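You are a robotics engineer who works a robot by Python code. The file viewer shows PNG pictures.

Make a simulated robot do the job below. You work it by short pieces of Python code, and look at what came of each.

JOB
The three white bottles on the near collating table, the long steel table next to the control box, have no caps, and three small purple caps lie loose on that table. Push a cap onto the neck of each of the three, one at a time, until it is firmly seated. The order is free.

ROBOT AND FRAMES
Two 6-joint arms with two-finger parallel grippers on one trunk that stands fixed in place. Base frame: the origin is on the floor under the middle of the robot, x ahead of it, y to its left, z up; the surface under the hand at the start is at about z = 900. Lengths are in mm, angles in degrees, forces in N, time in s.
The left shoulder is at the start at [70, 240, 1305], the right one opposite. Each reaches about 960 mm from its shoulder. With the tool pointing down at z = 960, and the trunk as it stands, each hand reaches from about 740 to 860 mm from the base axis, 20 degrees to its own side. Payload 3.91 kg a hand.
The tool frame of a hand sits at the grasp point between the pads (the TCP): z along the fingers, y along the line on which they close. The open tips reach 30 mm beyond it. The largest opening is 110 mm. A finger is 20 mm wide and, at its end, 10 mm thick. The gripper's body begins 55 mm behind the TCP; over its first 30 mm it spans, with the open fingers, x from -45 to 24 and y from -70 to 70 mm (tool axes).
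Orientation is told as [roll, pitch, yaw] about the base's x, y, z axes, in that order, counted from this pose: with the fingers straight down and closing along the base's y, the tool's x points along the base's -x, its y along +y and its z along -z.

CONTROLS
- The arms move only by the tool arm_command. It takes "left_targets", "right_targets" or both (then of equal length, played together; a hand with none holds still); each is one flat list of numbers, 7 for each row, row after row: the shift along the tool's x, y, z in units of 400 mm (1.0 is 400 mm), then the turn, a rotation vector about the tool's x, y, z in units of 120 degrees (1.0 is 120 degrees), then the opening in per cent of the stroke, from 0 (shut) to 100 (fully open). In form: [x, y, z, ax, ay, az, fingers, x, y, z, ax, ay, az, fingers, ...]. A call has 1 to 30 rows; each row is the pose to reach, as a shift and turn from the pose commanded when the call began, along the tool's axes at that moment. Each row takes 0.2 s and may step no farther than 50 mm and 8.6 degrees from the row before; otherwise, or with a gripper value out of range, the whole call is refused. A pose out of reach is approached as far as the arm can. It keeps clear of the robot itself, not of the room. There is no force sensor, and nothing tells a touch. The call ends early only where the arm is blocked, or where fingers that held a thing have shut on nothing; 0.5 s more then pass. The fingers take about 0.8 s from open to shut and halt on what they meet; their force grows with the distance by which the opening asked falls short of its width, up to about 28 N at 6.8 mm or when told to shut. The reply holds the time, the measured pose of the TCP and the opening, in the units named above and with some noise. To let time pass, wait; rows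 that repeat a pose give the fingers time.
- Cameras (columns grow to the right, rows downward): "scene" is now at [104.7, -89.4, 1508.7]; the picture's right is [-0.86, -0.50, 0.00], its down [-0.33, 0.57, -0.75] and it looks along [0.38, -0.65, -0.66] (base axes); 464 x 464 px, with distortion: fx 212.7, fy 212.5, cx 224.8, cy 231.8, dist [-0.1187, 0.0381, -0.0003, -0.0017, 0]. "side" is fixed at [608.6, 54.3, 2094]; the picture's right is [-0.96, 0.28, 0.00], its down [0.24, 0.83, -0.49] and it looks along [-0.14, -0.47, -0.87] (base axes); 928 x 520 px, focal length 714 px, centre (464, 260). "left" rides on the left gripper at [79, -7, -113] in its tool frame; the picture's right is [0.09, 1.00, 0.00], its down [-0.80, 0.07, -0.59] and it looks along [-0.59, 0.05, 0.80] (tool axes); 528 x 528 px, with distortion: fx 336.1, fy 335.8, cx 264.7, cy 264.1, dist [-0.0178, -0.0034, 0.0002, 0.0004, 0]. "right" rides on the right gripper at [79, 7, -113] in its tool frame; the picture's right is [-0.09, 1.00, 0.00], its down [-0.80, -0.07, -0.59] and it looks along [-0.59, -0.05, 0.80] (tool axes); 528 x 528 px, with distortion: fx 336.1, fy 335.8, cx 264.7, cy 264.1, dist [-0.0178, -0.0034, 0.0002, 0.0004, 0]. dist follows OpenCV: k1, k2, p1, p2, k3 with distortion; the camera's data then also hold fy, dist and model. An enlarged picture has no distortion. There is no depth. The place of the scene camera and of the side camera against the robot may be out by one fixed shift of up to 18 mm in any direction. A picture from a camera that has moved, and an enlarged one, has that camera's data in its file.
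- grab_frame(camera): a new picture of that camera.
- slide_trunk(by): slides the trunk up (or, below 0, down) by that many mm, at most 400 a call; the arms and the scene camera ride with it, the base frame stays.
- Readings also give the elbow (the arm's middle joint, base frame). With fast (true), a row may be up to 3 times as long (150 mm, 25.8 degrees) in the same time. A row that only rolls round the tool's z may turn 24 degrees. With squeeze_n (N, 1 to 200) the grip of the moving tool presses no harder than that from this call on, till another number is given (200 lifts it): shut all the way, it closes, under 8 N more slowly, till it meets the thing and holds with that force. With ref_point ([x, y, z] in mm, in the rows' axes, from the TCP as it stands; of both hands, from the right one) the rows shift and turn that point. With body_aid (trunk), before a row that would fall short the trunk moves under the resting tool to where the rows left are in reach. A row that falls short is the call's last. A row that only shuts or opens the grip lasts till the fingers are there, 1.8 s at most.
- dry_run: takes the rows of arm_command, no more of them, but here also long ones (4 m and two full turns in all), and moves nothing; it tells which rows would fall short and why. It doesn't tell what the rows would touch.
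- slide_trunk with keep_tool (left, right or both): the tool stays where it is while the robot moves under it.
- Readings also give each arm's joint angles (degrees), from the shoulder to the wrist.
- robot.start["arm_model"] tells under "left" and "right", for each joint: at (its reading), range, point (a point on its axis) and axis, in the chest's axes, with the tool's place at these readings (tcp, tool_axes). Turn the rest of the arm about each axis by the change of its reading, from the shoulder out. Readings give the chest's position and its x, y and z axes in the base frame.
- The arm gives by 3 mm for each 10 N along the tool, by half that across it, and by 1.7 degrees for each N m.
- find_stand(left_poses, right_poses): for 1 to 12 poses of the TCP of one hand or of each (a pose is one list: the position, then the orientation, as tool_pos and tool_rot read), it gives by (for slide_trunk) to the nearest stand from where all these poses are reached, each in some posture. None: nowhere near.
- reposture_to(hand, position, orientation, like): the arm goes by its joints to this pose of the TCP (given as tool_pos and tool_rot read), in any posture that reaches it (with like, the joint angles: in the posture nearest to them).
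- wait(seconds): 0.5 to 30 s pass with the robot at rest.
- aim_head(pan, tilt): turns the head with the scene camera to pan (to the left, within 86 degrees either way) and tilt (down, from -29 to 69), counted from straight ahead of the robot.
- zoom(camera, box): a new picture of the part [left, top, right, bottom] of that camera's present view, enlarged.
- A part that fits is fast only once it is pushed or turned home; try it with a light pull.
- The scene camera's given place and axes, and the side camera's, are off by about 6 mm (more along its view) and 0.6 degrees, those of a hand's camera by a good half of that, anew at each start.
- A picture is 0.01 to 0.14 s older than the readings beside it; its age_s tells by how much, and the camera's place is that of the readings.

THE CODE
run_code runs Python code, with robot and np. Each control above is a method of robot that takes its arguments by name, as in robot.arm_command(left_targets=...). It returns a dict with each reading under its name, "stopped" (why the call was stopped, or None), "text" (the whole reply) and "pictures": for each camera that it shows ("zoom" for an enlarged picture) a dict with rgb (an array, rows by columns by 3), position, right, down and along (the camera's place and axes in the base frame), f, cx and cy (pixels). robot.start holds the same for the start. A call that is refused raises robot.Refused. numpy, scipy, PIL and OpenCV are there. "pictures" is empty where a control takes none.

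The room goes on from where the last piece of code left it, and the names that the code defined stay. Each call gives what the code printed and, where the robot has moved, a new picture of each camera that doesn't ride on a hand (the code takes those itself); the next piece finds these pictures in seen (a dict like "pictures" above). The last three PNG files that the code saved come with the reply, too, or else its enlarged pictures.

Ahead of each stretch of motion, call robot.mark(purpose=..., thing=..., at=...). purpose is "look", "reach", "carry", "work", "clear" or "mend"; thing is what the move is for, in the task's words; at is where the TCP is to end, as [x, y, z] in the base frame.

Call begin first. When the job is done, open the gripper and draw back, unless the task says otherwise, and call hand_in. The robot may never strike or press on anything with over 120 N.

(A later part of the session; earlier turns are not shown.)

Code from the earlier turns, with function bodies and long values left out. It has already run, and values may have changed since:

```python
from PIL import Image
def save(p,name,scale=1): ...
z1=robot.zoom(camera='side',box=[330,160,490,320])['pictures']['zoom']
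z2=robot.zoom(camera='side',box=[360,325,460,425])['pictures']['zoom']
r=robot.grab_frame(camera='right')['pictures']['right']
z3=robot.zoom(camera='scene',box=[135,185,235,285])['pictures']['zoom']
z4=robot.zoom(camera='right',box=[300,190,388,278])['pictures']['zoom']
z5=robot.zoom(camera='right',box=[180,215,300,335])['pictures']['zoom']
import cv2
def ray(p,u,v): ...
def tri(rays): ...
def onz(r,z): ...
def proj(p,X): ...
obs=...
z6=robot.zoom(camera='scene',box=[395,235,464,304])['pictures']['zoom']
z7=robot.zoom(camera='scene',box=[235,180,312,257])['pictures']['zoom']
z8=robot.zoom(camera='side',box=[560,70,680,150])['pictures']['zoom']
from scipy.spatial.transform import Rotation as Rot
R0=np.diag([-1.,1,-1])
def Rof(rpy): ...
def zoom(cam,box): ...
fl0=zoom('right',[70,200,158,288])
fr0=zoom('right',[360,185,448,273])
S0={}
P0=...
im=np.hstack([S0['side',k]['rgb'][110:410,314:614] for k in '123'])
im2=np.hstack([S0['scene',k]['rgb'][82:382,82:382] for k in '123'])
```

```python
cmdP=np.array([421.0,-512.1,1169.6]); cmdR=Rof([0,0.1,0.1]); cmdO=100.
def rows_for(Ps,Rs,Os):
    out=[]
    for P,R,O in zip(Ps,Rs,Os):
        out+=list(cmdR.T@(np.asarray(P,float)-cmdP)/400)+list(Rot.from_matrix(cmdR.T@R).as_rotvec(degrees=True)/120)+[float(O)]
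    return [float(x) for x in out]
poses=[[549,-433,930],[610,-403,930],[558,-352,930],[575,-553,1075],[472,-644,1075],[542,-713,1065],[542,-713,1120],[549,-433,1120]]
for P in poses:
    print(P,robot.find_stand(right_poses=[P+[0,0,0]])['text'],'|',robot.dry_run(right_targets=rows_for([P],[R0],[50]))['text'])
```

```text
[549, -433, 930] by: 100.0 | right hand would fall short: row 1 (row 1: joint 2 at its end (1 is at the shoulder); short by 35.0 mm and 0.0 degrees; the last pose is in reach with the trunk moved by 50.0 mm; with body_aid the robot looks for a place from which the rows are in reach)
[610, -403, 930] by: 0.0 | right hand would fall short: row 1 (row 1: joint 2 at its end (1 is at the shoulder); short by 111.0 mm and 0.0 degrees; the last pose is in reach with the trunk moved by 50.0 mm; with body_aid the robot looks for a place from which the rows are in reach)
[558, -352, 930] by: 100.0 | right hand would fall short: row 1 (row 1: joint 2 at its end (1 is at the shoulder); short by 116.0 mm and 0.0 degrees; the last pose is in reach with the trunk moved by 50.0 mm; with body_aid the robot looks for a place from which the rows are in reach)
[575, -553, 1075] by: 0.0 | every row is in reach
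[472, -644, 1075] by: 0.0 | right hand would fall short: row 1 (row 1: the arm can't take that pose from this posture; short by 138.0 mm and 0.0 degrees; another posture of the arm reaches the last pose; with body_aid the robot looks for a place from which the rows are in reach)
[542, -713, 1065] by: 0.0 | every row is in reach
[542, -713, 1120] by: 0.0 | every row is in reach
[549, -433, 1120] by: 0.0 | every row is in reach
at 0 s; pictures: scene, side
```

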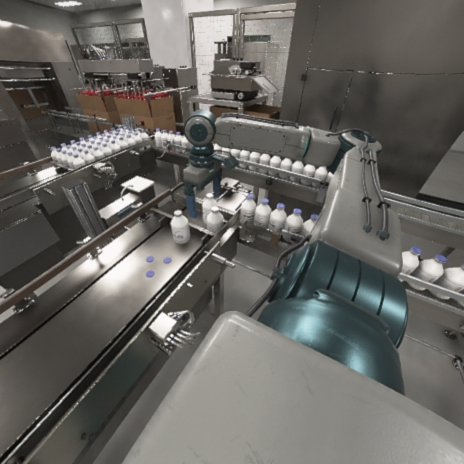

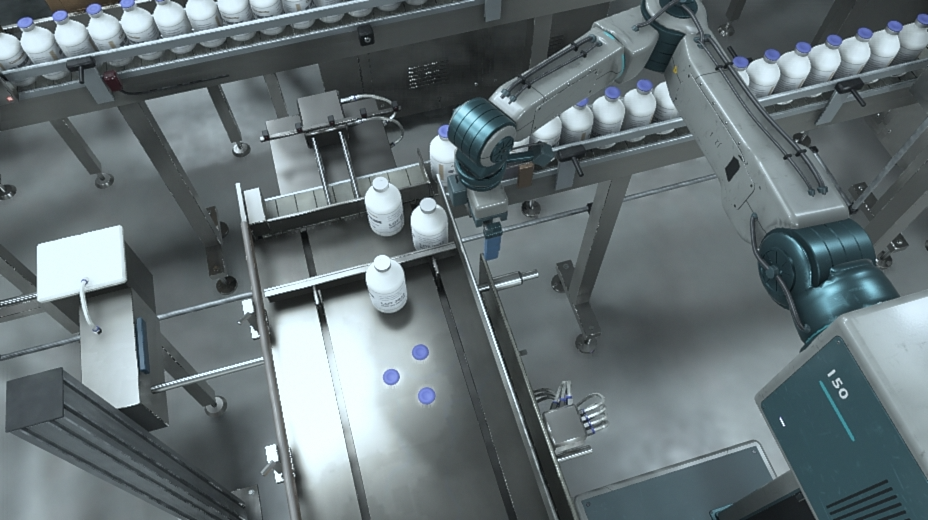

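```python
from scipy.optimize import least_squares
M=robot.start['arm_model']['right']
at=np.array(M['at']);rng=np.array(M['range']);pt=np.array(M['point']);ax=np.array(M['axis'])
Cax=np.array(robot.start['chest axes']).T; Cpos=np.array(robot.start['chest position'])
def fk(q,dz=0,full=False):
    R=np.eye(3);t=np.zeros(3);pts=[]
    for i in range(7):
        pts.append(R@pt[i]+t)
        if i==2: continue
        Ri=Rot.from_rotvec(ax[i]/np.linalg.norm(ax[i])*np.radians(q[i]-at[i])).as_matrix()
        t=t+R@(pt[i]-Ri@pt[i]);R=R@Ri
    P=Cax@(R@np.array(M['tcp'])+t)+Cpos+[0,0,dz];Rt=Cax@R@np.array(M['tool_axes']).T
    if full: return P,Rt,np.array(pts)@Cax.T+Cpos+[0,0,dz]
    return P,Rt
print(fk(at))
idx=[0,1,3,4,5,6]
def ik(P,R,q0,dz=0):
    def f(x):
        q=np.zeros(7);q[idx]=x;p,r=fk(q,dz)
        return np.r_[p-P,300*Rot.from_matrix(r@R.T).as_rotvec()]
    s=least_squares(f,np.array(q0,float)[idx]);q=np.zeros(7);q[idx]=s.x
    return q,np.linalg.norm(s.fun)
for name,q0 in(('up',[0,125,0,90,120,-70,20]),('down',[30,55,0,90,60,-110,20])):
  for dz in (-150,-75,0,50,100,140):
    print(name,dz)
    for P in poses+[[472,-644,1120]]:
        q,e=ik(np.array(P),R0,q0,dz)
        print('   ',P,q.round(0),round(e,1),'OK' if e<1 and (q>=rng[:,0]).all() and (q<=rng[:,1]).all() else '--', fk(q,dz,True)[2][3].round(0))
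```

```text
-- [ 432. -386. 1433.]
    [558, -352, 930] [-64. 163.   0.  99. 155. -18.   8.] 0.0 -- [ 431. -362. 1457.]
    [575, -553, 1075] [-46. 137.   0.  85. 140. -47.  -5.] 0.0 OK [ 302. -518. 1498.]
    [472, -644, 1075] [-26. 109.   0.  91. 108. -64.   1.] 0.0 OK [ 145. -628. 1415.]
    [542, -713, 1065] [-50. 125.   0.  65. 141. -57. -24.] 0.0 OK [ 265. -576. 1440.]
    [542, -713, 1120] [-43. 125.   0.  66. 138. -63. -22.] 0.0 OK [ 244. -577. 1461.]
    [549, -433, 1120] [-38. 147.   0. 102. 140. -42.  10.] 0.0 OK [ 296. -464. 1565.]
    [472, -644, 1120] [-18. 108.   0.  91. 108. -71.   1.] 0.0 OK [ 129. -630. 1419.]
up 50
    [549, -433, 930] [-71. 153.   0.  91. 151. -18.   2.] 0.0 -- [ 421. -428. 1457.]
    [610, -403, 930] [-74. 160.   0.  81. 167. -24.  -7.] 0.0 -- [ 447. -378. 1441.]
    [558, -352, 930] [-71. 164.   0.  95. 159. -15.   5.] 0.0 -- [ 449. -354. 1464.]
    [575, -553, 1075] [-53. 138.   0.  84. 143. -42.  -6.] 0.0 OK [ 326. -514. 1523.]
    [472, -644, 1075] [  10.   68.    0.   89.   68. -100.   -1.] 0.0 OK [ 116. -621. 1210.]
    [542, -713, 1065] [-58. 126.   0.  64. 147. -51. -27.] 0.0 OK [ 287. -570. 1466.]
    [542, -713, 1120] [-50. 125.   0.  66. 141. -57. -24.] 0.0 OK [ 263. -576. 1492.]
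    [549, -433, 1120] [-44. 147.   0. 102. 139. -37.  11.] 0.0 -- [ 323. -462. 1590.]
    [472, -644, 1120] [-26. 109.   0.  90. 109. -63.   1.] 0.0 OK [ 147. -628. 1466.]
up 100
    [549, -433, 930] [-78. 155.   0.  86. 161. -15.  -6.] 0.0 -- [ 437. -415. 1462.]
    [610, -403, 930] [-81. 162.   0.  76. 173. -22. -11.] 0.0 -- [ 458. -369. 1445.]
    [558, -352, 930] [-78. 165.   0.  89. 166. -12.  -1.] 0.0 -- [ 462. -346. 1467.]
    [575, -553, 1075] [-60. 140.   0.  81. 147. -37.  -9.] 0.0 OK [ 351. -506. 1543.]
    [472, -644, 1075] [  8.  64.   0.  87.  64. -97.  -3.] 0.0 OK [ 115. -609. 1231.]
    [542, -713, 1065] [  31.   52.    0.   61.   43. -101.  -23.] 0.0 OK [ 220. -562. 1199.]
    [542, -713, 1120] [-57. 126.   0.  64. 146. -52. -27.] 0.0 OK [ 285. -571. 1519.]
    [549, -433, 1120] [-51. 148.   0. 100. 139. -31.  11.] 0.0 -- [ 352. -457. 1611.]
    [472, -644, 1120] [  10.   68.    0.   89.   68. -100.   -1.] 0.0 OK [ 116. -620. 1257.]
up 140
    [549, -433, 930] [-84. 156.   0.  82. 170. -14. -14.] 0.0 -- [ 446. -404. 1464.]
    [610, -403, 930] [-87. 163.   0.  71.  -2.  22. 165.] 0.0 -- [ 462. -362. 1446.]
    [558, -352, 930] [-84. 166.   0.  85.  -8.  11. 174.] 0.0 -- [ 468. -339. 1469.]
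    [575, -553, 1075] [-66. 141.   0.  79. 152. -33. -13.] 0.0 -- [ 370. -497. 1556.]
    [472, -644, 1075] [  7.  60.   0.  85.  60. -94.  -5.] 0.0 OK [ 115. -597. 1247.]
    [542, -713, 1065] [ 30.  50.   0.  57.  42. -97. -24.] 0.0 OK [ 220. -553. 1226.]
    [542, -713, 1120] [  32.   52.    0.   62.   43. -103.  -23.] 0.0 OK [ 220. -564. 1244.]
    [549, -433, 1120] [-56. 149.   0.  99. 141. -27.  10.] 0.0 -- [ 374. -450. 1624.]
    [472, -644, 1120] [  8.  65.   0.  87.  64. -97.  -2.] 0.0 OK [ 115. -611. 1274.]
down -150
    [549, -433, 930] [  34.   33.    0.  102.   39. -134.    9.] 0.0 -- [ 280. -463.  882.]
    [610, -403, 930] [  42.   23.    0.   92.   24. -133.    1.] 0.0 -- [ 336. -400.  886.]
    [558, -352, 930] [  36.   19.    0.  105.   25. -140.    8.] 0.0 -- [ 315. -377.  855.]
    [575, -553, 1075] [  56.   41.    0.   83.   36. -140.   -7.] 0.0 -- [ 336. -511.  999.]
    [472, -644, 1075] [  40.   67.    0.   89.   66. -129.   -2.] 0.0 -- [ 188. -617. 1044.]
    [542, -713, 1065] [  58.   54.    0.   64.   33. -129.  -27.] 0.0 -- [ 287. -570. 1044.]
    [542, -713, 1120] [  68.   51.    0.   60.   24. -133.  -32.] 0.0 -- [ 314. -561. 1076.]
    [549, -433, 1120] [  59.   30.    0.   98.   38. -155.    9.] 0.0 -- [ 384. -447.  990.]
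    [472, -644, 1120] [  50.   63.    0.   86.   59. -138.   -5.] 0.0 -- [ 226. -605. 1050.]
down -75
    [549, -433, 930] [  27.   32.    0.  100.   35. -125.    6.] 0.0 -- [ 245. -455.  927.]
    [610, -403, 930] [  35.   22.    0.   90.   22. -125.   -0.] 0.0 -- [ 304. -395.  930.]
    [558, -352, 930] [  29.   19.    0.  103.   22. -131.    5.] 0.0 -- [ 274. -371.  899.]
    [575, -553, 1075] [  46.   43.    0.   85.   40. -132.   -4.] 0.0 -- [ 300. -519. 1035.]
    [472, -644, 1075] [  25.   71.    0.   91.   72. -115.    1.] 0.0 OK [ 142. -629. 1120.]
    [542, -713, 1065] [  47.   55.    0.   66.   41. -121.  -23.] 0.0 -- [ 254. -577. 1085.]
    [542, -713, 1120] [  55.   54.    0.   65.   35. -127.  -26.] 0.0 -- [ 278. -573. 1109.]
    [549, -433, 1120] [  48.   32.    0.  101.   41. -147.   11.] 0.0 -- [ 343. -459. 1015.]
    [472, -644, 1120] [  33.   69.    0.   90.   69. -123.   -0.] 0.0 -- [ 167. -623. 1119.]
down 0
    [549, -433, 930] [  21.   29.    0.   95.   30. -116.    3.] 0.0 -- [ 217. -440.  979.]
    [610, -403, 930] [  30.   21.    0.   85.   20. -115.   -2.] 0.0 -- [ 277. -386.  982.]
    [558, -352, 930] [  23.   17.    0.   99.   19. -121.    3.] 0.0 -- [ 239. -362.  952.]
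    [575, -553, 1075] [  37.   43.    0.   85.   40. -124.   -4.] 0.0 -- [ 269. -518. 1078.]
    [472, -644, 1075] [  14.   71.    0.   91.   71. -104.    1.] 0.0 OK [ 121. -628. 1182.]
    [542, -713, 1065] [  38.   55.    0.   65.   44. -112.  -22.] 0.0 OK [ 232. -576. 1133.]
    [542, -713, 1120] [  44.   55.    0.   66.   42. -118.  -22.] 0.0 -- [ 247. -577. 1153.]
    [549, -433, 1120] [  39.   33.    0.  102.   40. -139.   10.] 0.0 -- [ 301. -464. 1050.]
    [472, -644, 1120] [  20.   72.    0.   91.   72. -110.    1.] 0.0 OK [ 131. -630. 1193.]
down 50
    [549, -433, 930] [  18.   27.    0.   91.   27. -110.    1.] 0.0 OK [ 204. -428. 1016.]
    [610, -403, 930] [  27.   20.    0.   81.   18. -109.   -3.] 0.0 OK [ 264. -378. 1021.]
    [558, -352, 930] [  20.   16.    0.   95.   17. -114.    1.] 0.0 OK [ 221. -354.  991.]
    [575, -553, 1075] [  33.   42.    0.   84.   39. -118.   -5.] 0.0 -- [ 252. -514. 1109.]
    [472, -644, 1075] [  10.   68.    0.   89.   68. -100.   -1.] 0.0 OK [ 116. -621. 1210.]
    [542, -713, 1065] [  34.   54.    0.   64.   44. -107.  -22.] 0.0 OK [ 223. -570. 1165.]
    [542, -713, 1120] [  39.   55.    0.   66.   44. -113.  -22.] 0.0 OK [ 233. -576. 1185.]
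    [549, -433, 1120] [  33.   33.    0.  102.   38. -133.    9.] 0.0 -- [ 275. -462. 1077.]
    [472, -644, 1120] [  14.   71.    0.   90.   71. -104.    0.] 0.0 OK [ 121. -628. 1231.]
down 100
    [549, -433, 930] [  17.   25.    0.   86.   25. -103.   -2.] 0.0 OK [ 195. -415. 1055.]
    [610, -403, 930] [  26.   18.    0.   76.   17. -102.   -4.] 0.0 OK [ 256. -369. 1063.]
    [558, -352, 930] [  17.   15.    0.   89.   15. -107.   -0.] 0.0 OK [ 208. -346. 1033.]
    [575, -553, 1075] [  29.   40.    0.   81.   38. -112.   -6.] 0.0 OK [ 239. -506. 1142.]
    [472, -644, 1075] [  8.  64.   0.  87.  64. -97.  -3.] 0.0 OK [ 115. -609. 1231.]
    [542, -713, 1065] [  31.   52.    0.   61.   43. -101.  -23.] 0.0 OK [ 220. -562. 1199.]
    [542, -713, 1120] [  35.   54.    0.   64.   44. -107.  -22.] 0.0 OK [ 224. -571. 1217.]
    [549, -433, 1120] [  28.   32.    0.  100.   36. -127.    7.] 0.0 -- [ 252. -457. 1108.]
    [472, -644, 1120] [  10.   68.    0.   89.   68. -100.   -1.] 0.0 OK [ 116. -620. 1257.]
down 140
    [549, -433, 930] [ 16.  24.   0.  82.  23. -98.  -3.] 0.0 OK [ 191. -404. 1089.]
    [610, -403, 930] [ 25.  17.   0.  71.  16. -96.  -6.] 0.0 OK [ 252. -362. 1098.]
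    [558, -352, 930] [  16.   14.    0.   85.   14. -101.   -1.] 0.0 OK [ 201. -339. 1069.]
    [575, -553, 1075] [  27.   39.    0.   79.   36. -108.   -7.] 0.0 OK [ 232. -497. 1169.]
    [472, -644, 1075] [  7.  60.   0.  85.  60. -94.  -5.] 0.0 OK [ 115. -597. 1247.]
    [542, -713, 1065] [ 30.  50.   0.  57.  42. -97. -24.] 0.0 OK [ 220. -553. 1226.]
    [542, -713, 1120] [  32.   52.    0.   62.   43. -103.  -23.] 0.0 OK [ 220. -564. 1244.]
    [549, -433, 1120] [  25.   31.    0.   99.   33. -122.    5.] 0.0 -- [ 235. -450. 1134.]
    [472, -644, 1120] [  8.  65.   0.  87.  64. -97.  -2.] 0.0 OK [ 115. -611. 1274.]
at 0 s; pictures: none, as the robot has not moved
```

```python
qd=[20,20,0,85,20,-105,0]
qh,e=ik(np.array([558,-354,1000.]),R0,qd,135);print(qh,e)
for s in np.linspace(0,1,11):
    P,R,pts=fk(at+(qh-at)*s,135,True)
    print(round(s,1),P.round(0),Rot.from_matrix(R@R0).as_euler('xyz',degrees=True).round(0),pts[3].round(0))
for z in (1040,1070,1100):
    print(z)
    for y in (-400,-450,-500,-550,-600):
        print('  ',y,[round(ik(np.array([x,y,z]),R0,qd,135)[0][5]) for x in (480,520,560,600,640)])
# rail height
print(tri([ray(z1,559,50),ray(S0['scene','2'],82+(872-450)/1.5,82+(707-450)/1.5)]))
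```

```text
[  18.92   16.07    0.     93.02   16.38 -111.81    0.88] 7.738656120551441e-12
0.0 [ 418. -511. 1307.] [-0. -0. -0.] [  88. -650. 1456.]
0.1 [ 438. -523. 1278.] [ 0. -3.  0.] [  96. -648. 1402.]
0.2 [ 456. -530. 1247.] [ 0. -5. -0.] [ 106. -639. 1350.]
0.3 [ 474. -531. 1213.] [-0. -7. -0.] [ 118. -623. 1300.]
0.4 [ 490. -527. 1179.] [-0. -8. -1.] [ 131. -600. 1253.]
0.5 [ 505. -515. 1144.] [-0. -8. -2.] [ 145. -572. 1210.]
0.6 [ 519. -497. 1110.] [-0. -7. -2.] [ 160. -537. 1171.]
0.7 [ 531. -472. 1077.] [-0. -6. -2.] [ 175. -497. 1138.]
0.8 [ 542. -439. 1047.] [-0. -4. -2.] [ 190. -453. 1110.]
0.9 [ 551. -400. 1021.] [-0. -2. -1.] [ 204. -405. 1089.]
1.0 [ 558. -354. 1000.] [-0.  0. -0.] [ 217. -354. 1074.]
1040
   -400 [-115, -115, -115, -113, -110]
   -450 [-110, -111, -111, -110, -108]
   -500 [-104, -107, -108, -107, -105]
   -550 [-100, -103, -105, -104, -102]
   -600 [-96, -100, -102, -101, -98]
1070
   -400 [-119, -119, -119, -117, -114]
   -450 [-113, -115, -115, -114, -112]
   -500 [-107, -110, -112, -111, -109]
   -550 [-102, -106, -108, -108, -106]
   -600 [-98, -103, -105, -105, -102]
1100
   -400 [-122, -123, -122, -121, -118]
   -450 [-116, -118, -119, -118, -115]
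   -500 [-110, -114, -115, -114, -112]
   -550 [-104, -109, -111, -111, -109]
   -600 [-100, -106, -108, -108, -106]
(array([ 425.73, -742.83,  984.42]), [0.1, 0.1])
at 0 s; pictures: none, as the robot has not moved
```

```python
Pm=np.array([505,-425,1035.])
qh,e=ik(Pm,R0,qd,138);print(qh,e)
robot.mark(purpose='reach',thing='first purple cap',at=[549,-433,931])
r1=robot.slide_trunk(by=138);print(r1['text'])
V1=robot.grab_frame(camera='right');print(V1['text']);V1=V1['pictures']['right']
def handzooms(base,targets,half=44):
    out={}
    for k,X in targets.items():
        u,v=proj(base,X); d=(np.array(X)-base['position'])@base['along']
        h=max(half,336*26/d)
        if d>0 and 0<u<528 and 0<v<400:
            u=np.clip(u,h,528-h);v=np.clip(v,h,528-h)
            out[k]=zoom('right',[u-h,v-h,u+h,v+h])
    return out
H1=handzooms(V1,P0)
save(V1,'a.png',2)
r2=robot.reposture_to(hand='right',position=[float(x) for x in Pm],orientation=[0,0,0],like=[float(x) for x in qh]);print(r2['text'])
V2=robot.grab_frame(camera='right')['pictures']['right']
H2=handzooms(V2,P0)
save(V2,'b.png',2)
print(H1.keys(),H2.keys())
```

```text
[  12.61   30.97    0.    101.29   32.84 -112.2     6.23] 1.6890370475297414e-09
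time_s: 2.4
left_tool_pos: [451.1, 377.7, 1345.3]
left_tool_rot: [0.2, -0.1, 0.0]
left_opening: 110.0
left_joint angles: [-15.9, 144.6, 0.0, 121.6, 133.1, -49.7, 23.4]
left_elbow: [181.9, 476.3, 1761.2]
right_tool_pos: [421.9, -511.9, 1306.7]
right_tool_rot: [0.1, 0.2, 0.1]
right_opening: 109.9
right_joint angles: [7.8, 91.7, 0.0, 115.9, 95.0, -96.3, 26.1]
right_elbow: [88.3, -650.6, 1457.8]
trunk travel left (down, up): [-938.0, 2.0]
chest position: [3.5, -0.6, 1442.8]
chest axes: [[1.0, 0.0, -0.0023], [0.0, 1.0, 0.0006], [0.0023, -0.0006, 1.0]]
head pan, tilt: [-59.7, 41.0]
taken
time_s: 6.1
left_tool_pos: [451.1, 378.1, 1345.2]
left_tool_rot: [0.1, -0.1, 0.0]
left_opening: 110.0
left_joint angles: [-15.8, 144.6, 0.0, 121.6, 133.1, -49.8, 23.4]
left_elbow: [179.8, 480.6, 1754.7]
right_tool_pos: [505.5, -424.8, 1035.5]
right_tool_rot: [0.0, 0.0, 0.0]
right_opening: 109.9
right_joint angles: [12.3, 31.3, 0.0, 102.0, 33.3, -112.2, 6.8]
right_elbow: [163.1, -454.6, 1106.1]
trunk travel left (down, up): [-938.0, 2.0]
chest position: [3.5, -0.8, 1443.1]
chest axes: [[1.0, 0.0, -0.0024], [0.0, 1.0, 0.0], [0.0024, 0.0, 1.0]]
head pan, tilt: [-59.7, 41.0]
dict_keys(['A', 'B', 'C', '1', '2', '3']) dict_keys(['A', 'B', 'C', '1'])
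at 6 s; pictures: scene, side, a.png, b.png
```

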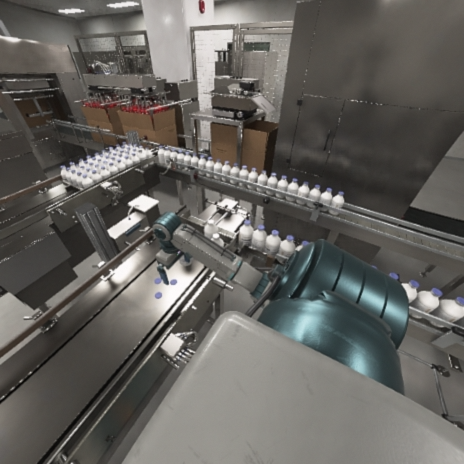

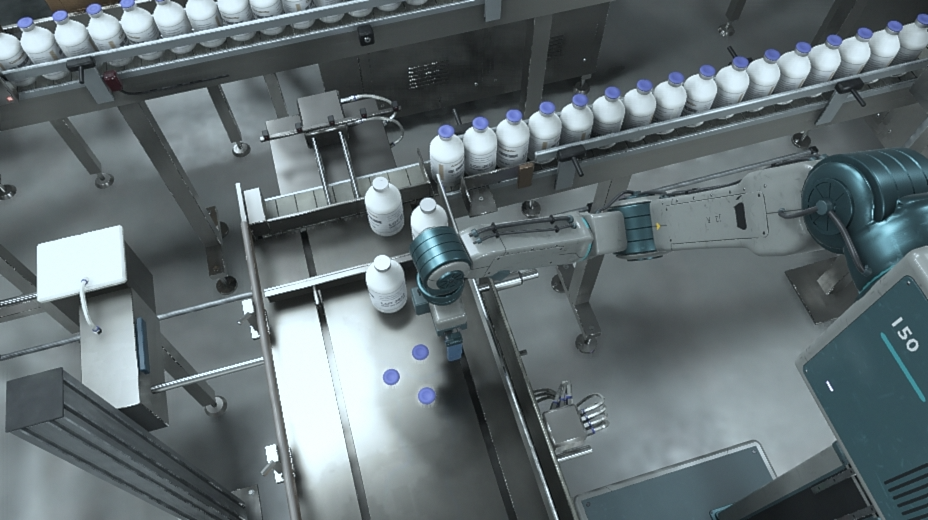

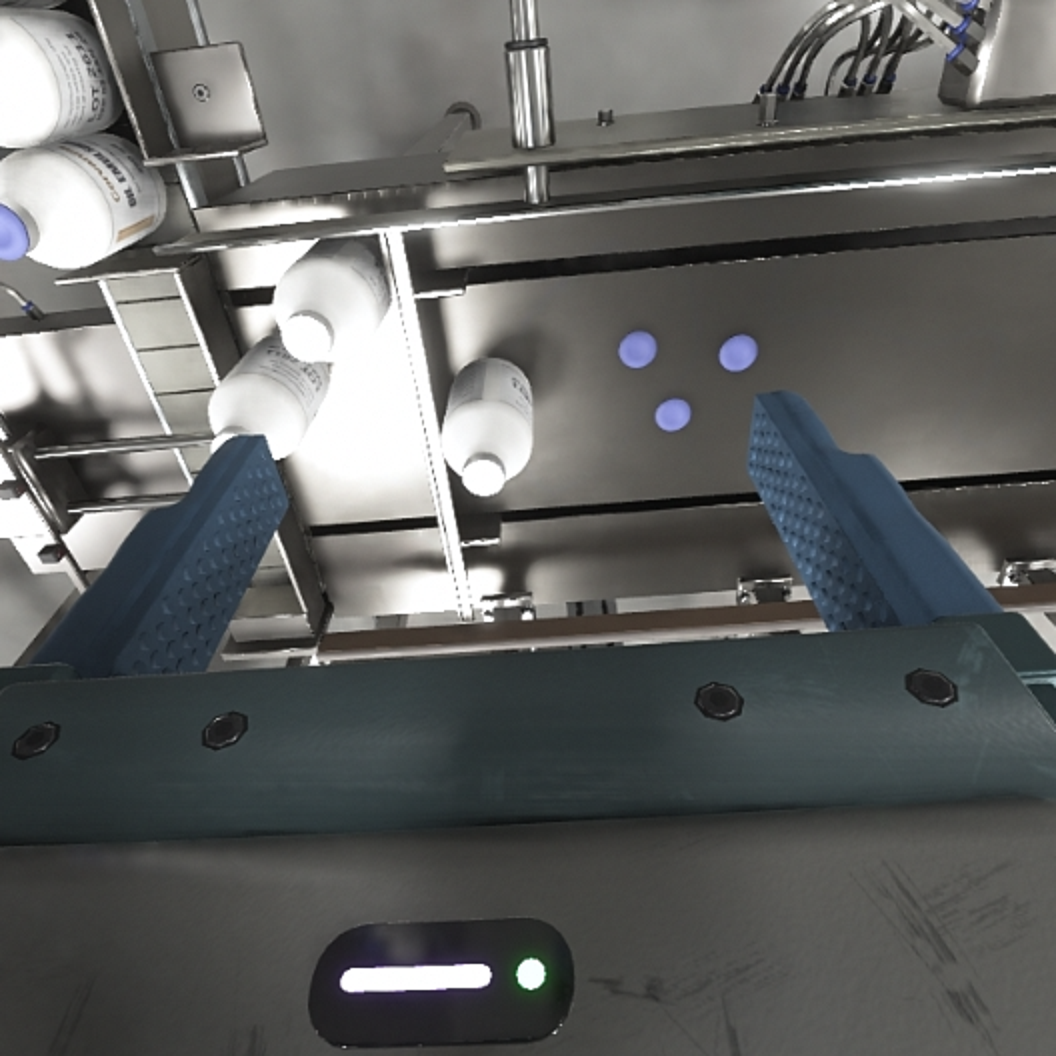

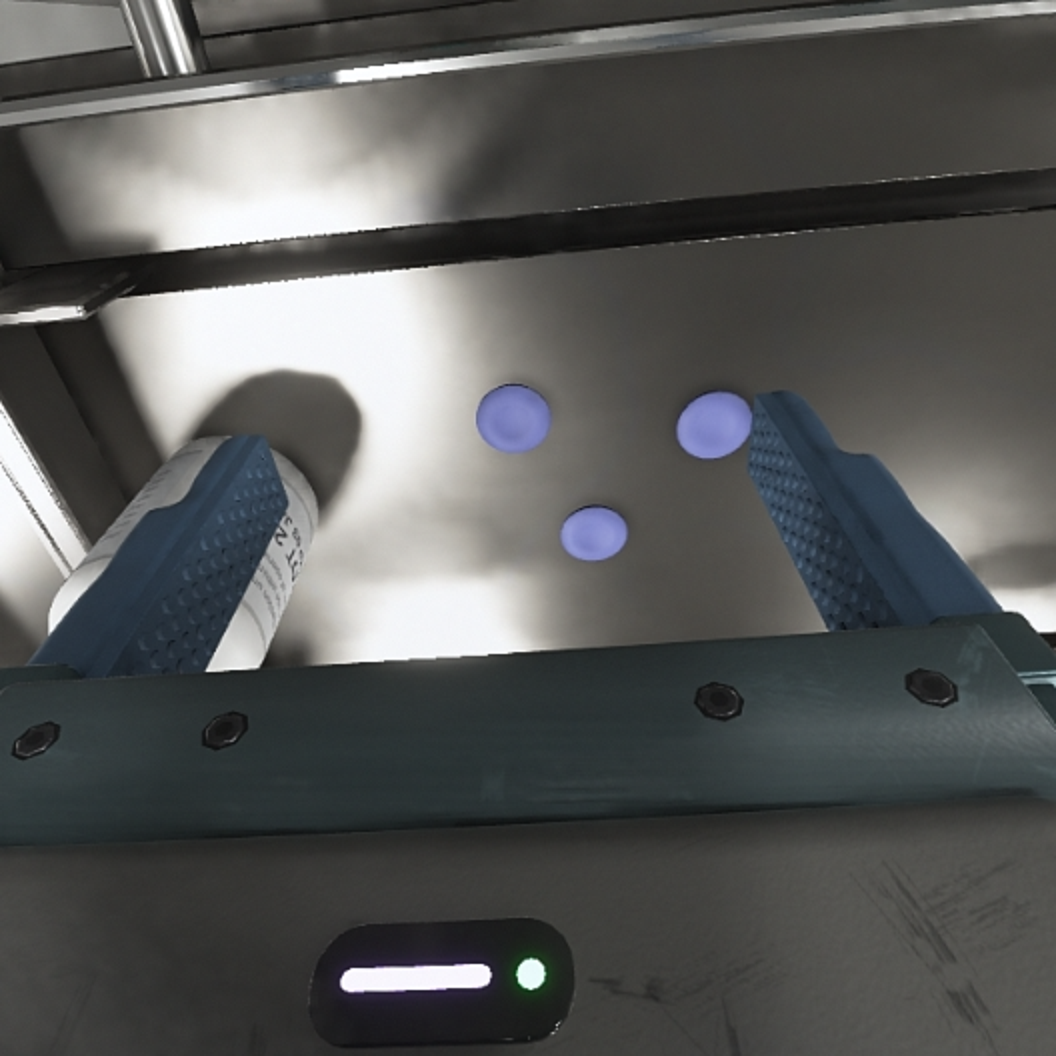

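```python
for H in (H1,H2):
    for k,p in H.items(): print(k,p['position'],np.round(p['along'],4).tolist(),p['f'],p['cx'],p['cy'])
def capmask(p):
    a=p['rgb'].astype(float)
    m=((a[...,2]-a[...,1])>22)&((a[...,1]-a[...,0])<0.33*(a[...,2]-a[...,1])+3)&(a[...,2]>85)
    return cv2.morphologyEx(m.astype(np.uint8),cv2.MORPH_OPEN,np.ones((3,3)))
def capcont(p,near=None):
    m=capmask(p)
    cs,_=cv2.findContours(m,cv2.RETR_EXTERNAL,cv2.CHAIN_APPROX_NONE)
    cs=[c[:,0].astype(float) for c in cs if len(c)>60]
    if near is None: near=np.array(m.shape[::-1])/2
    return min(cs,key=lambda c:np.linalg.norm(c.mean(0)-near))
tiles=[]
for H in (H1,H2):
    row=[]
    for k in 'ABC':
        p=H[k];c=capcont(p);e=cv2.fitEllipse(c.astype(np.float32));print(k,e)
        im=p['rgb'].copy()
        for q in c[::6].astype(int): im[q[1],q[0]]=(255,0,0)
        row.append(im)
    tiles.append(np.hstack(row))
Image.fromarray(np.vstack(tiles)).save('a.png')
Image.fromarray(np.hstack([H1[k]['rgb'] for k in '123'])).save('b.png')
save(H2['B'],'c.png',2)
```

```text
A [ 342.2 -503.7 1420.9] [0.5897, -0.0519, -0.8059] 1999.6 -72.5 802.4
B [ 342.2 -503.7 1420.9] [0.5897, -0.0519, -0.8059] 2005.3 -174.5 606.0
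C [ 342.2 -503.7 1420.9] [0.5897, -0.0519, -0.8059] 1995.9 -376.1 796.4
1 [ 342.2 -503.7 1420.9] [0.5897, -0.0519, -0.8059] 2011.0 394.1 408.5
2 [ 342.2 -503.7 1420.9] [0.5897, -0.0519, -0.8059] 1988.4 928.9 824.9
3 [ 342.2 -503.7 1420.9] [0.5897, -0.0519, -0.8059] 1986.4 1142.2 479.3
A [ 425.5 -417.8 1149.1] [0.5927, -0.0535, -0.8037] 2011.0 292.2 588.7
B [ 425.5 -417.8 1149.1] [0.5927, -0.0535, -0.8037] 2012.9 52.4 240.6
C [ 425.5 -417.8 1149.1] [0.5927, -0.0535, -0.8037] 2003.4 -312.1 582.2
1 [ 425.5 -417.8 1149.1] [0.5927, -0.0535, -0.8037] 1749.9 1406.6 -397.1
A ((249.7949981689453, 268.52557373046875), (104.27099609375, 115.94377899169922), 56.39639663696289)
B ((253.97555541992188, 265.8588562011719), (92.76725769042969, 109.57804870605469), 64.93761444091797)
C ((245.34945678710938, 273.5119323730469), (99.22505950927734, 120.29351043701172), 53.735023498535156)
A ((243.9894561767578, 261.34820556640625), (202.37408447265625, 224.80691528320312), 93.16510772705078)
B ((245.13011169433594, 257.2117919921875), (158.61959838867188, 200.4590606689453), 82.7518539428711)
C ((240.0844268798828, 273.6933898925781), (189.8465118408203, 232.91366577148438), 63.30167007446289)
at 6 s; pictures: a.png, b.png, c.png
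```

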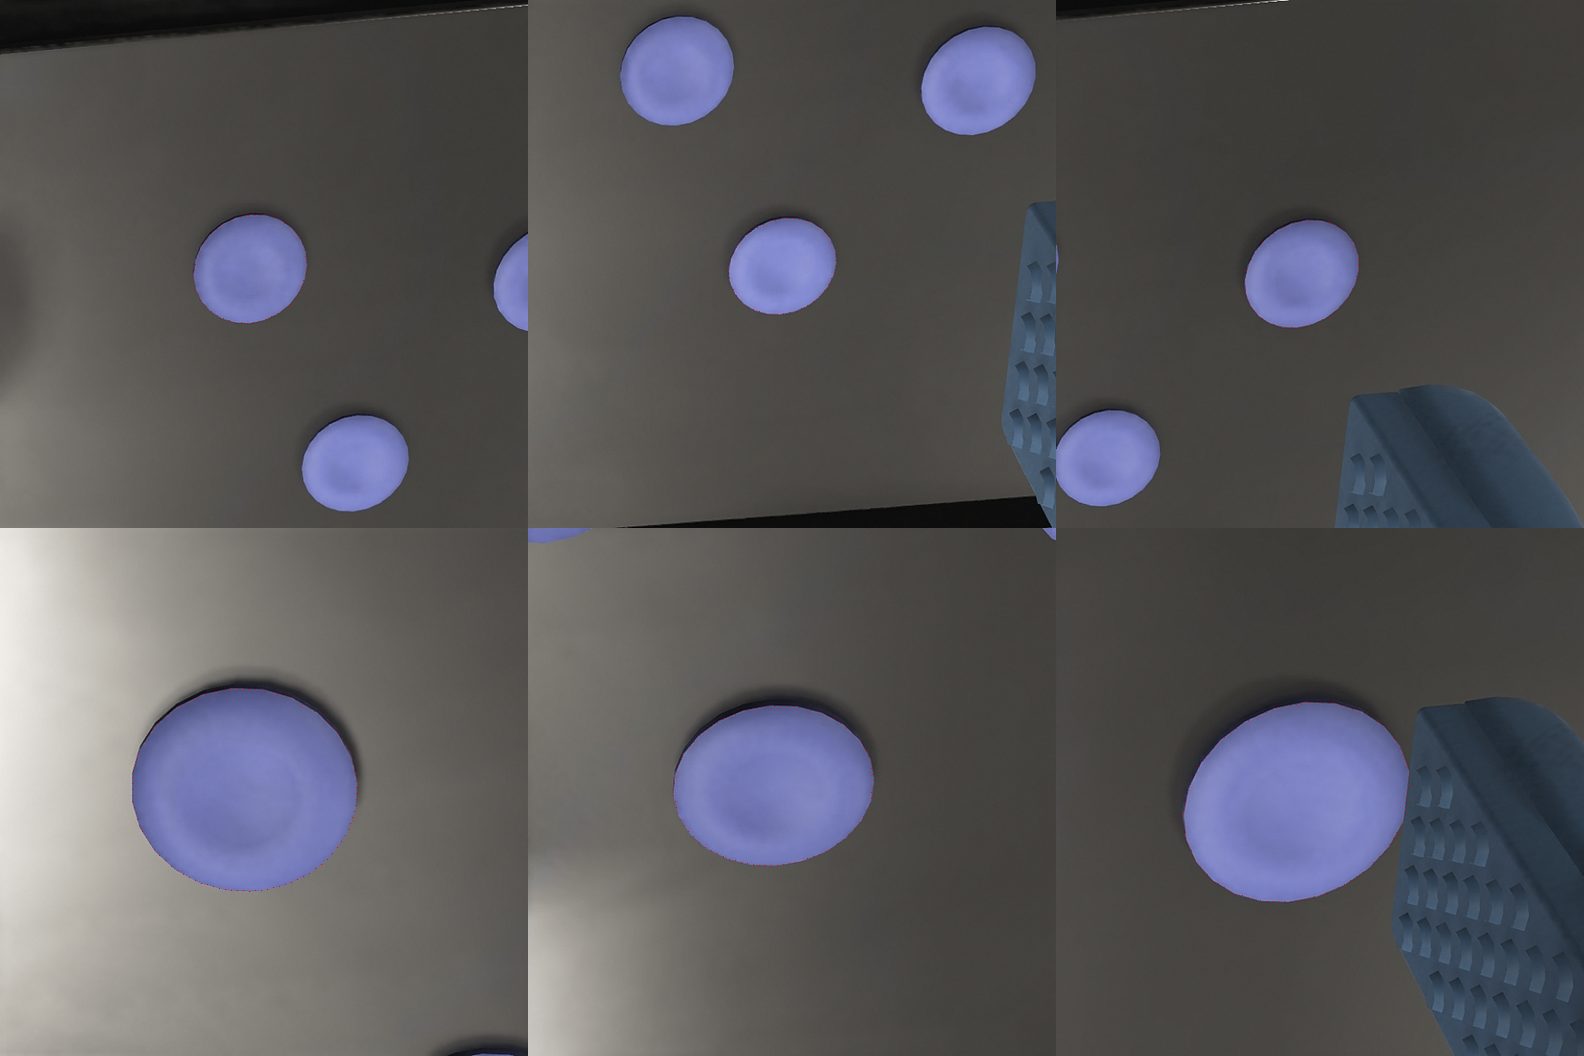

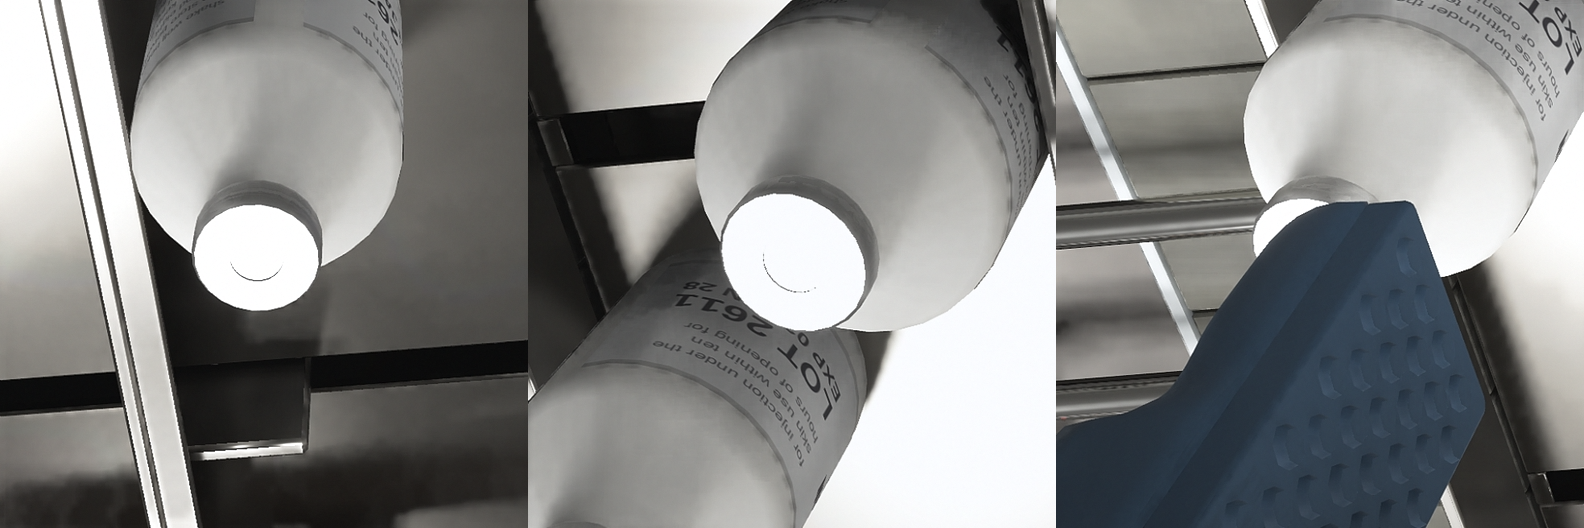

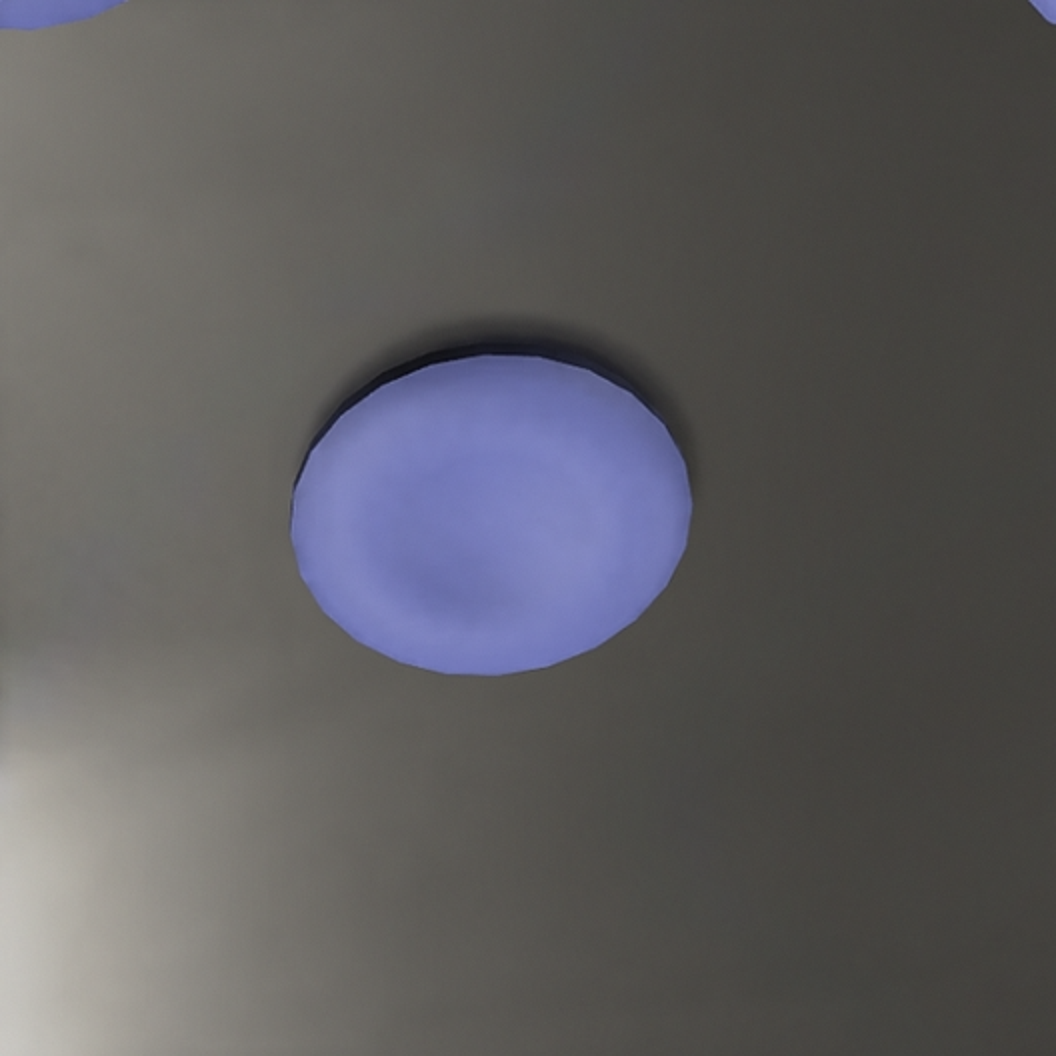

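```python
def camR(p):
    R=np.array([p['right'],p['down'],p['along']]).T
    u,s,vt=np.linalg.svd(R);return u@vt
# nominal mount from readings
ms=[]
for p,rd in((r,robot.start),(V1,r1),(V2,r2)):
    Rt=Rof(rd['right_tool_rot']);ms.append((Rt.T@(p['position']-np.array(rd['right_tool_pos'])),Rt.T@camR(p)))
    print(ms[-1][0],np.round(ms[-1][1].T,4).tolist())
mt=np.mean([m[0] for m in ms],0);mR=Rot.from_matrix(np.array([m[1] for m in ms])).mean().as_matrix()
def toolpose(p):
    Rt=camR(p)@mR.T;return p['position']-Rt@mt,Rt
def rpy(R): return Rot.from_matrix(R@R0).as_euler('xyz',degrees=True)
for p in (r,V1,V2): print(toolpose(p)[0],rpy(toolpose(p)[1]))
def neckcont(p,seed,thr=243):
    g=p['rgb'].astype(float).mean(2)
    m=cv2.morphologyEx((g>thr).astype(np.uint8),cv2.MORPH_OPEN,np.ones((5,5)))
    cs,_=cv2.findContours(m,cv2.RETR_EXTERNAL,cv2.CHAIN_APPROX_NONE)
    cs=[c for c in cs if cv2.pointPolygonTest(c,(float(seed[0]),float(seed[1])),False)>0]
    return cs[0][:,0].astype(float)
def grow(c,d=0.5):
    v=c-c.mean(0);return c+d*v/np.linalg.norm(v,axis=1,keepdims=True)
def sub(c,n=40): return c[np.linspace(0,len(c)-1,n).astype(int)]
OBS=[]
for H in (H1,H2):
    for k in 'ABC': OBS.append((k,H[k],sub(grow(capcont(H[k])))))
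OBS+=[('A',z4,sub(grow(capcont(z4,[203,153])))),('B',z4,sub(grow(capcont(z4,[327,378]))))]
OBS+=[('1',z5,sub(grow(neckcont(z5,(243,410))))),('1',H1['1'],sub(grow(neckcont(H1['1'],(256,240))))),('2',H1['2'],sub(grow(neckcont(H1['2'],(266,240)))))]
def dirs(p,c): 
    c=np.atleast_2d(c);return np.c_[(c[:,0]-p['cx'])/p['f'],(c[:,1]-p['cy'])/p['f'],np.ones(len(c))]
def campose(p,cal):
    P,Rt=toolpose(p);return P+Rt@(mt+cal[3:6]),Rt@mR@Rot.from_rotvec(cal[:3],degrees=True).as_matrix()
def back(p,c,z,cal):
    o,R=campose(p,cal);d=dirs(p,c)@R.T;return o+d*((z-o[2])/d[:,2])[:,None]
def projtool(p,X,cal):
    R=mR@Rot.from_rotvec(cal[:3],degrees=True).as_matrix();d=(np.atleast_2d(X)-mt-cal[3:6])@R
    return np.c_[p['cx']+p['f']*d[:,0]/d[:,2],p['cy']+p['f']*d[:,1]/d[:,2]]
def projw(p,X,cal):
    o,R=campose(p,cal);d=(np.atleast_2d(X)-o)@R
    return np.c_[p['cx']+p['f']*d[:,0]/d[:,2],p['cy']+p['f']*d[:,1]/d[:,2]]
FING=[(fl0,(748/2,211/2),1,-54.95),(fl0,(897/2,620/2),-1,-54.95),(fr0,(212/2,148/2),1,54.95),(fr0,(157/2,597/2),-1,54.95)]
def ba(verbose=True):
    keys=sorted({o[0] for o in OBS})
    x0=np.r_[np.zeros(6),903,15,1040,14,10,np.concatenate([P0[k][:2] for k in keys])]
    def f(x,show=False):
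        cal=x[:6];res=[cal[:3]/0.4*0.3,cal[3:]/3*0.3]
        for k,p,c in OBS:
            z,rad=(x[6],x[7]) if k[0] in 'ABC' else (x[8],x[9])
            i=11+2*keys.index(k);W=back(p,c,z,cal)
            e=np.linalg.norm(W[:,:2]-x[i:i+2],axis=1)-rad
            res.append(e*0.5*250/np.linalg.norm(W[0]-p['position']))
            if show: print(k,round(e.mean(),2),round(e.std(),2),end=' | ')
        for p,uv,s,y in FING:
            e=(projtool(p,[s*x[10],y,30],cal)[0]-uv)/12
            res.append(e*1.5)
            if show: print(e,end=' ')
        return np.concatenate(res)
    s=least_squares(f,x0,loss='soft_l1',f_scale=0.3);x=s.x
    if verbose:
        f(x,True);print('\ncal',x[:6],'cap z,r',x[6:8],'neck z,r',x[8:10],'w',x[10])
    pos={k:x[11+2*i:13+2*i] for i,k in enumerate(keys)};print(pos)
    return x,pos
X,POS=ba();cal=X[:6]
```

```text
[  79.28    7.84 -113.46] [[-0.0898, 0.996, -0.0012], [-0.8002, -0.0729, -0.5953], [-0.593, -0.0525, 0.8035]]
[  80.08    8.54 -113.91] [[-0.0905, 0.9959, 0.0007], [-0.8005, -0.0723, -0.5949], [-0.5924, -0.0544, 0.8038]]
[  80.     7.  -113.6] [[-0.0902, 0.9959, -0.0002], [-0.8004, -0.0726, -0.5951], [-0.5927, -0.0535, 0.8037]]
[ 421.54 -511.92 1169.42] [0.05 0.08 0.12]
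[ 421.57 -511.28 1306.94] [0.05 0.22 0.08]
[ 505.29 -425.6  1035.44] [-0.  0. -0.]
A 0.05 0.18 | B 0.12 0.1 | C 0.05 0.15 | A -0.03 0.07 | B -0.02 0.08 | C -0.04 0.08 | A 0.02 0.18 | B 0.05 0.17 | 1 -0.01 0.1 | 1 0.02 0.11 | 2 0.01 0.08 | [-0.   -0.14] [0.02 0.02] [-0.02  0.13] [ 0.01 -0.02] 
cal [ 0.16  0.17 -0.09 -2.86  3.28  8.47] cap z,r [901.7   14.91] neck z,r [1032.77   13.64] w 9.582923182845109
{'1': array([ 577.59, -550.13]), '2': array([ 474.29, -641.06]), 'A': array([ 550.24, -431.17]), 'B': array([ 609.69, -401.27]), 'C': array([ 559.78, -351.81])}
at 6 s; pictures: none, as the robot has not moved
```

```python
from scipy.interpolate import CubicSpline,PchipInterpolator
cmdP=Pm.copy();cmdR=R0.copy();cmdO=100.
LOG=[]
def send(Ps,Rs,Os,check=True,**kw):
    global cmdP,cmdR,cmdO,last
    rows=rows_for(Ps,Rs,Os)
    if check:
        t=robot.dry_run(right_targets=rows)['text']
        if 'every row is in reach' not in t: raise RuntimeError(t)
    last=robot.arm_command(right_targets=rows,**kw)
    cmdP=np.array(Ps[-1],float);cmdR=Rs[-1];cmdO=Os[-1]
    print('cmd',cmdP,'read',last['right_tool_pos'],last['right_tool_rot'],'open',last['right_opening'],'q',last['right_joint angles'],'stop',last['stopped'],'t',last['time_s'])
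    if last['stopped']: print(last['text']); raise RuntimeError('stopped')
    return last
def mkpath(wps,n,O=None,Ospan=(0,1)):
    # wps: list of [x,y,z,(roll,pitch,yaw)]
    W=np.array([np.r_[cmdP,rpy(cmdR)]]+[np.r_[w,np.zeros(6-len(w))] for w in wps],float)
    d=np.r_[0,np.cumsum(np.linalg.norm(np.diff(W[:,:3],axis=0),axis=1)+1e-6)]
    sp=PchipInterpolator(d/d[-1],W)
    t=np.arange(1,n+1)/n;s=0.5-0.5*np.cos(np.pi*t)
    Q=sp(s)
    O=cmdO if O is None else O
    Os=cmdO+(O-cmdO)*np.clip((t-Ospan[0])/(Ospan[1]-Ospan[0]),0,1)
    return list(Q[:,:3]),[Rof(q[3:]) for q in Q],list(Os)
def go(wps,n,O=None,Ospan=(0,1),**kw): return send(*mkpath(wps,n,O,Ospan),**kw)
def look():
    V=robot.grab_frame(camera='right')['pictures']['right'];P,R=toolpose(V);print('tool by cam',P,rpy(R),'err',P-cmdP);return V
go([[550.2,-431,944]],7,O=38,Ospan=(0,0.75))
V3=look();H3=handzooms(V3,{k:[*POS[k],902] for k in 'ABC'})
F3=zoom('right',[190,165,330,305])
save(V3,'a.png',2);save(F3,'b.png',2);print(H3.keys())
```

```text
cmd [ 550.2 -431.   944. ] read [550.6, -430.6, 944.2] [0.0, -0.1, -0.1] open 41.4 q [15.7, 24.1, 0.0, 84.2, 23.6, -100.2, -2.3] stop None t 8.1
tool by cam [ 551.6  -430.96  941.86] [-0.04 -0.01  0.02] err [ 1.4   0.04 -2.14]
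dict_keys(['A', 'B', 'C'])
at 8 s; pictures: scene, side, a.png, b.png
```

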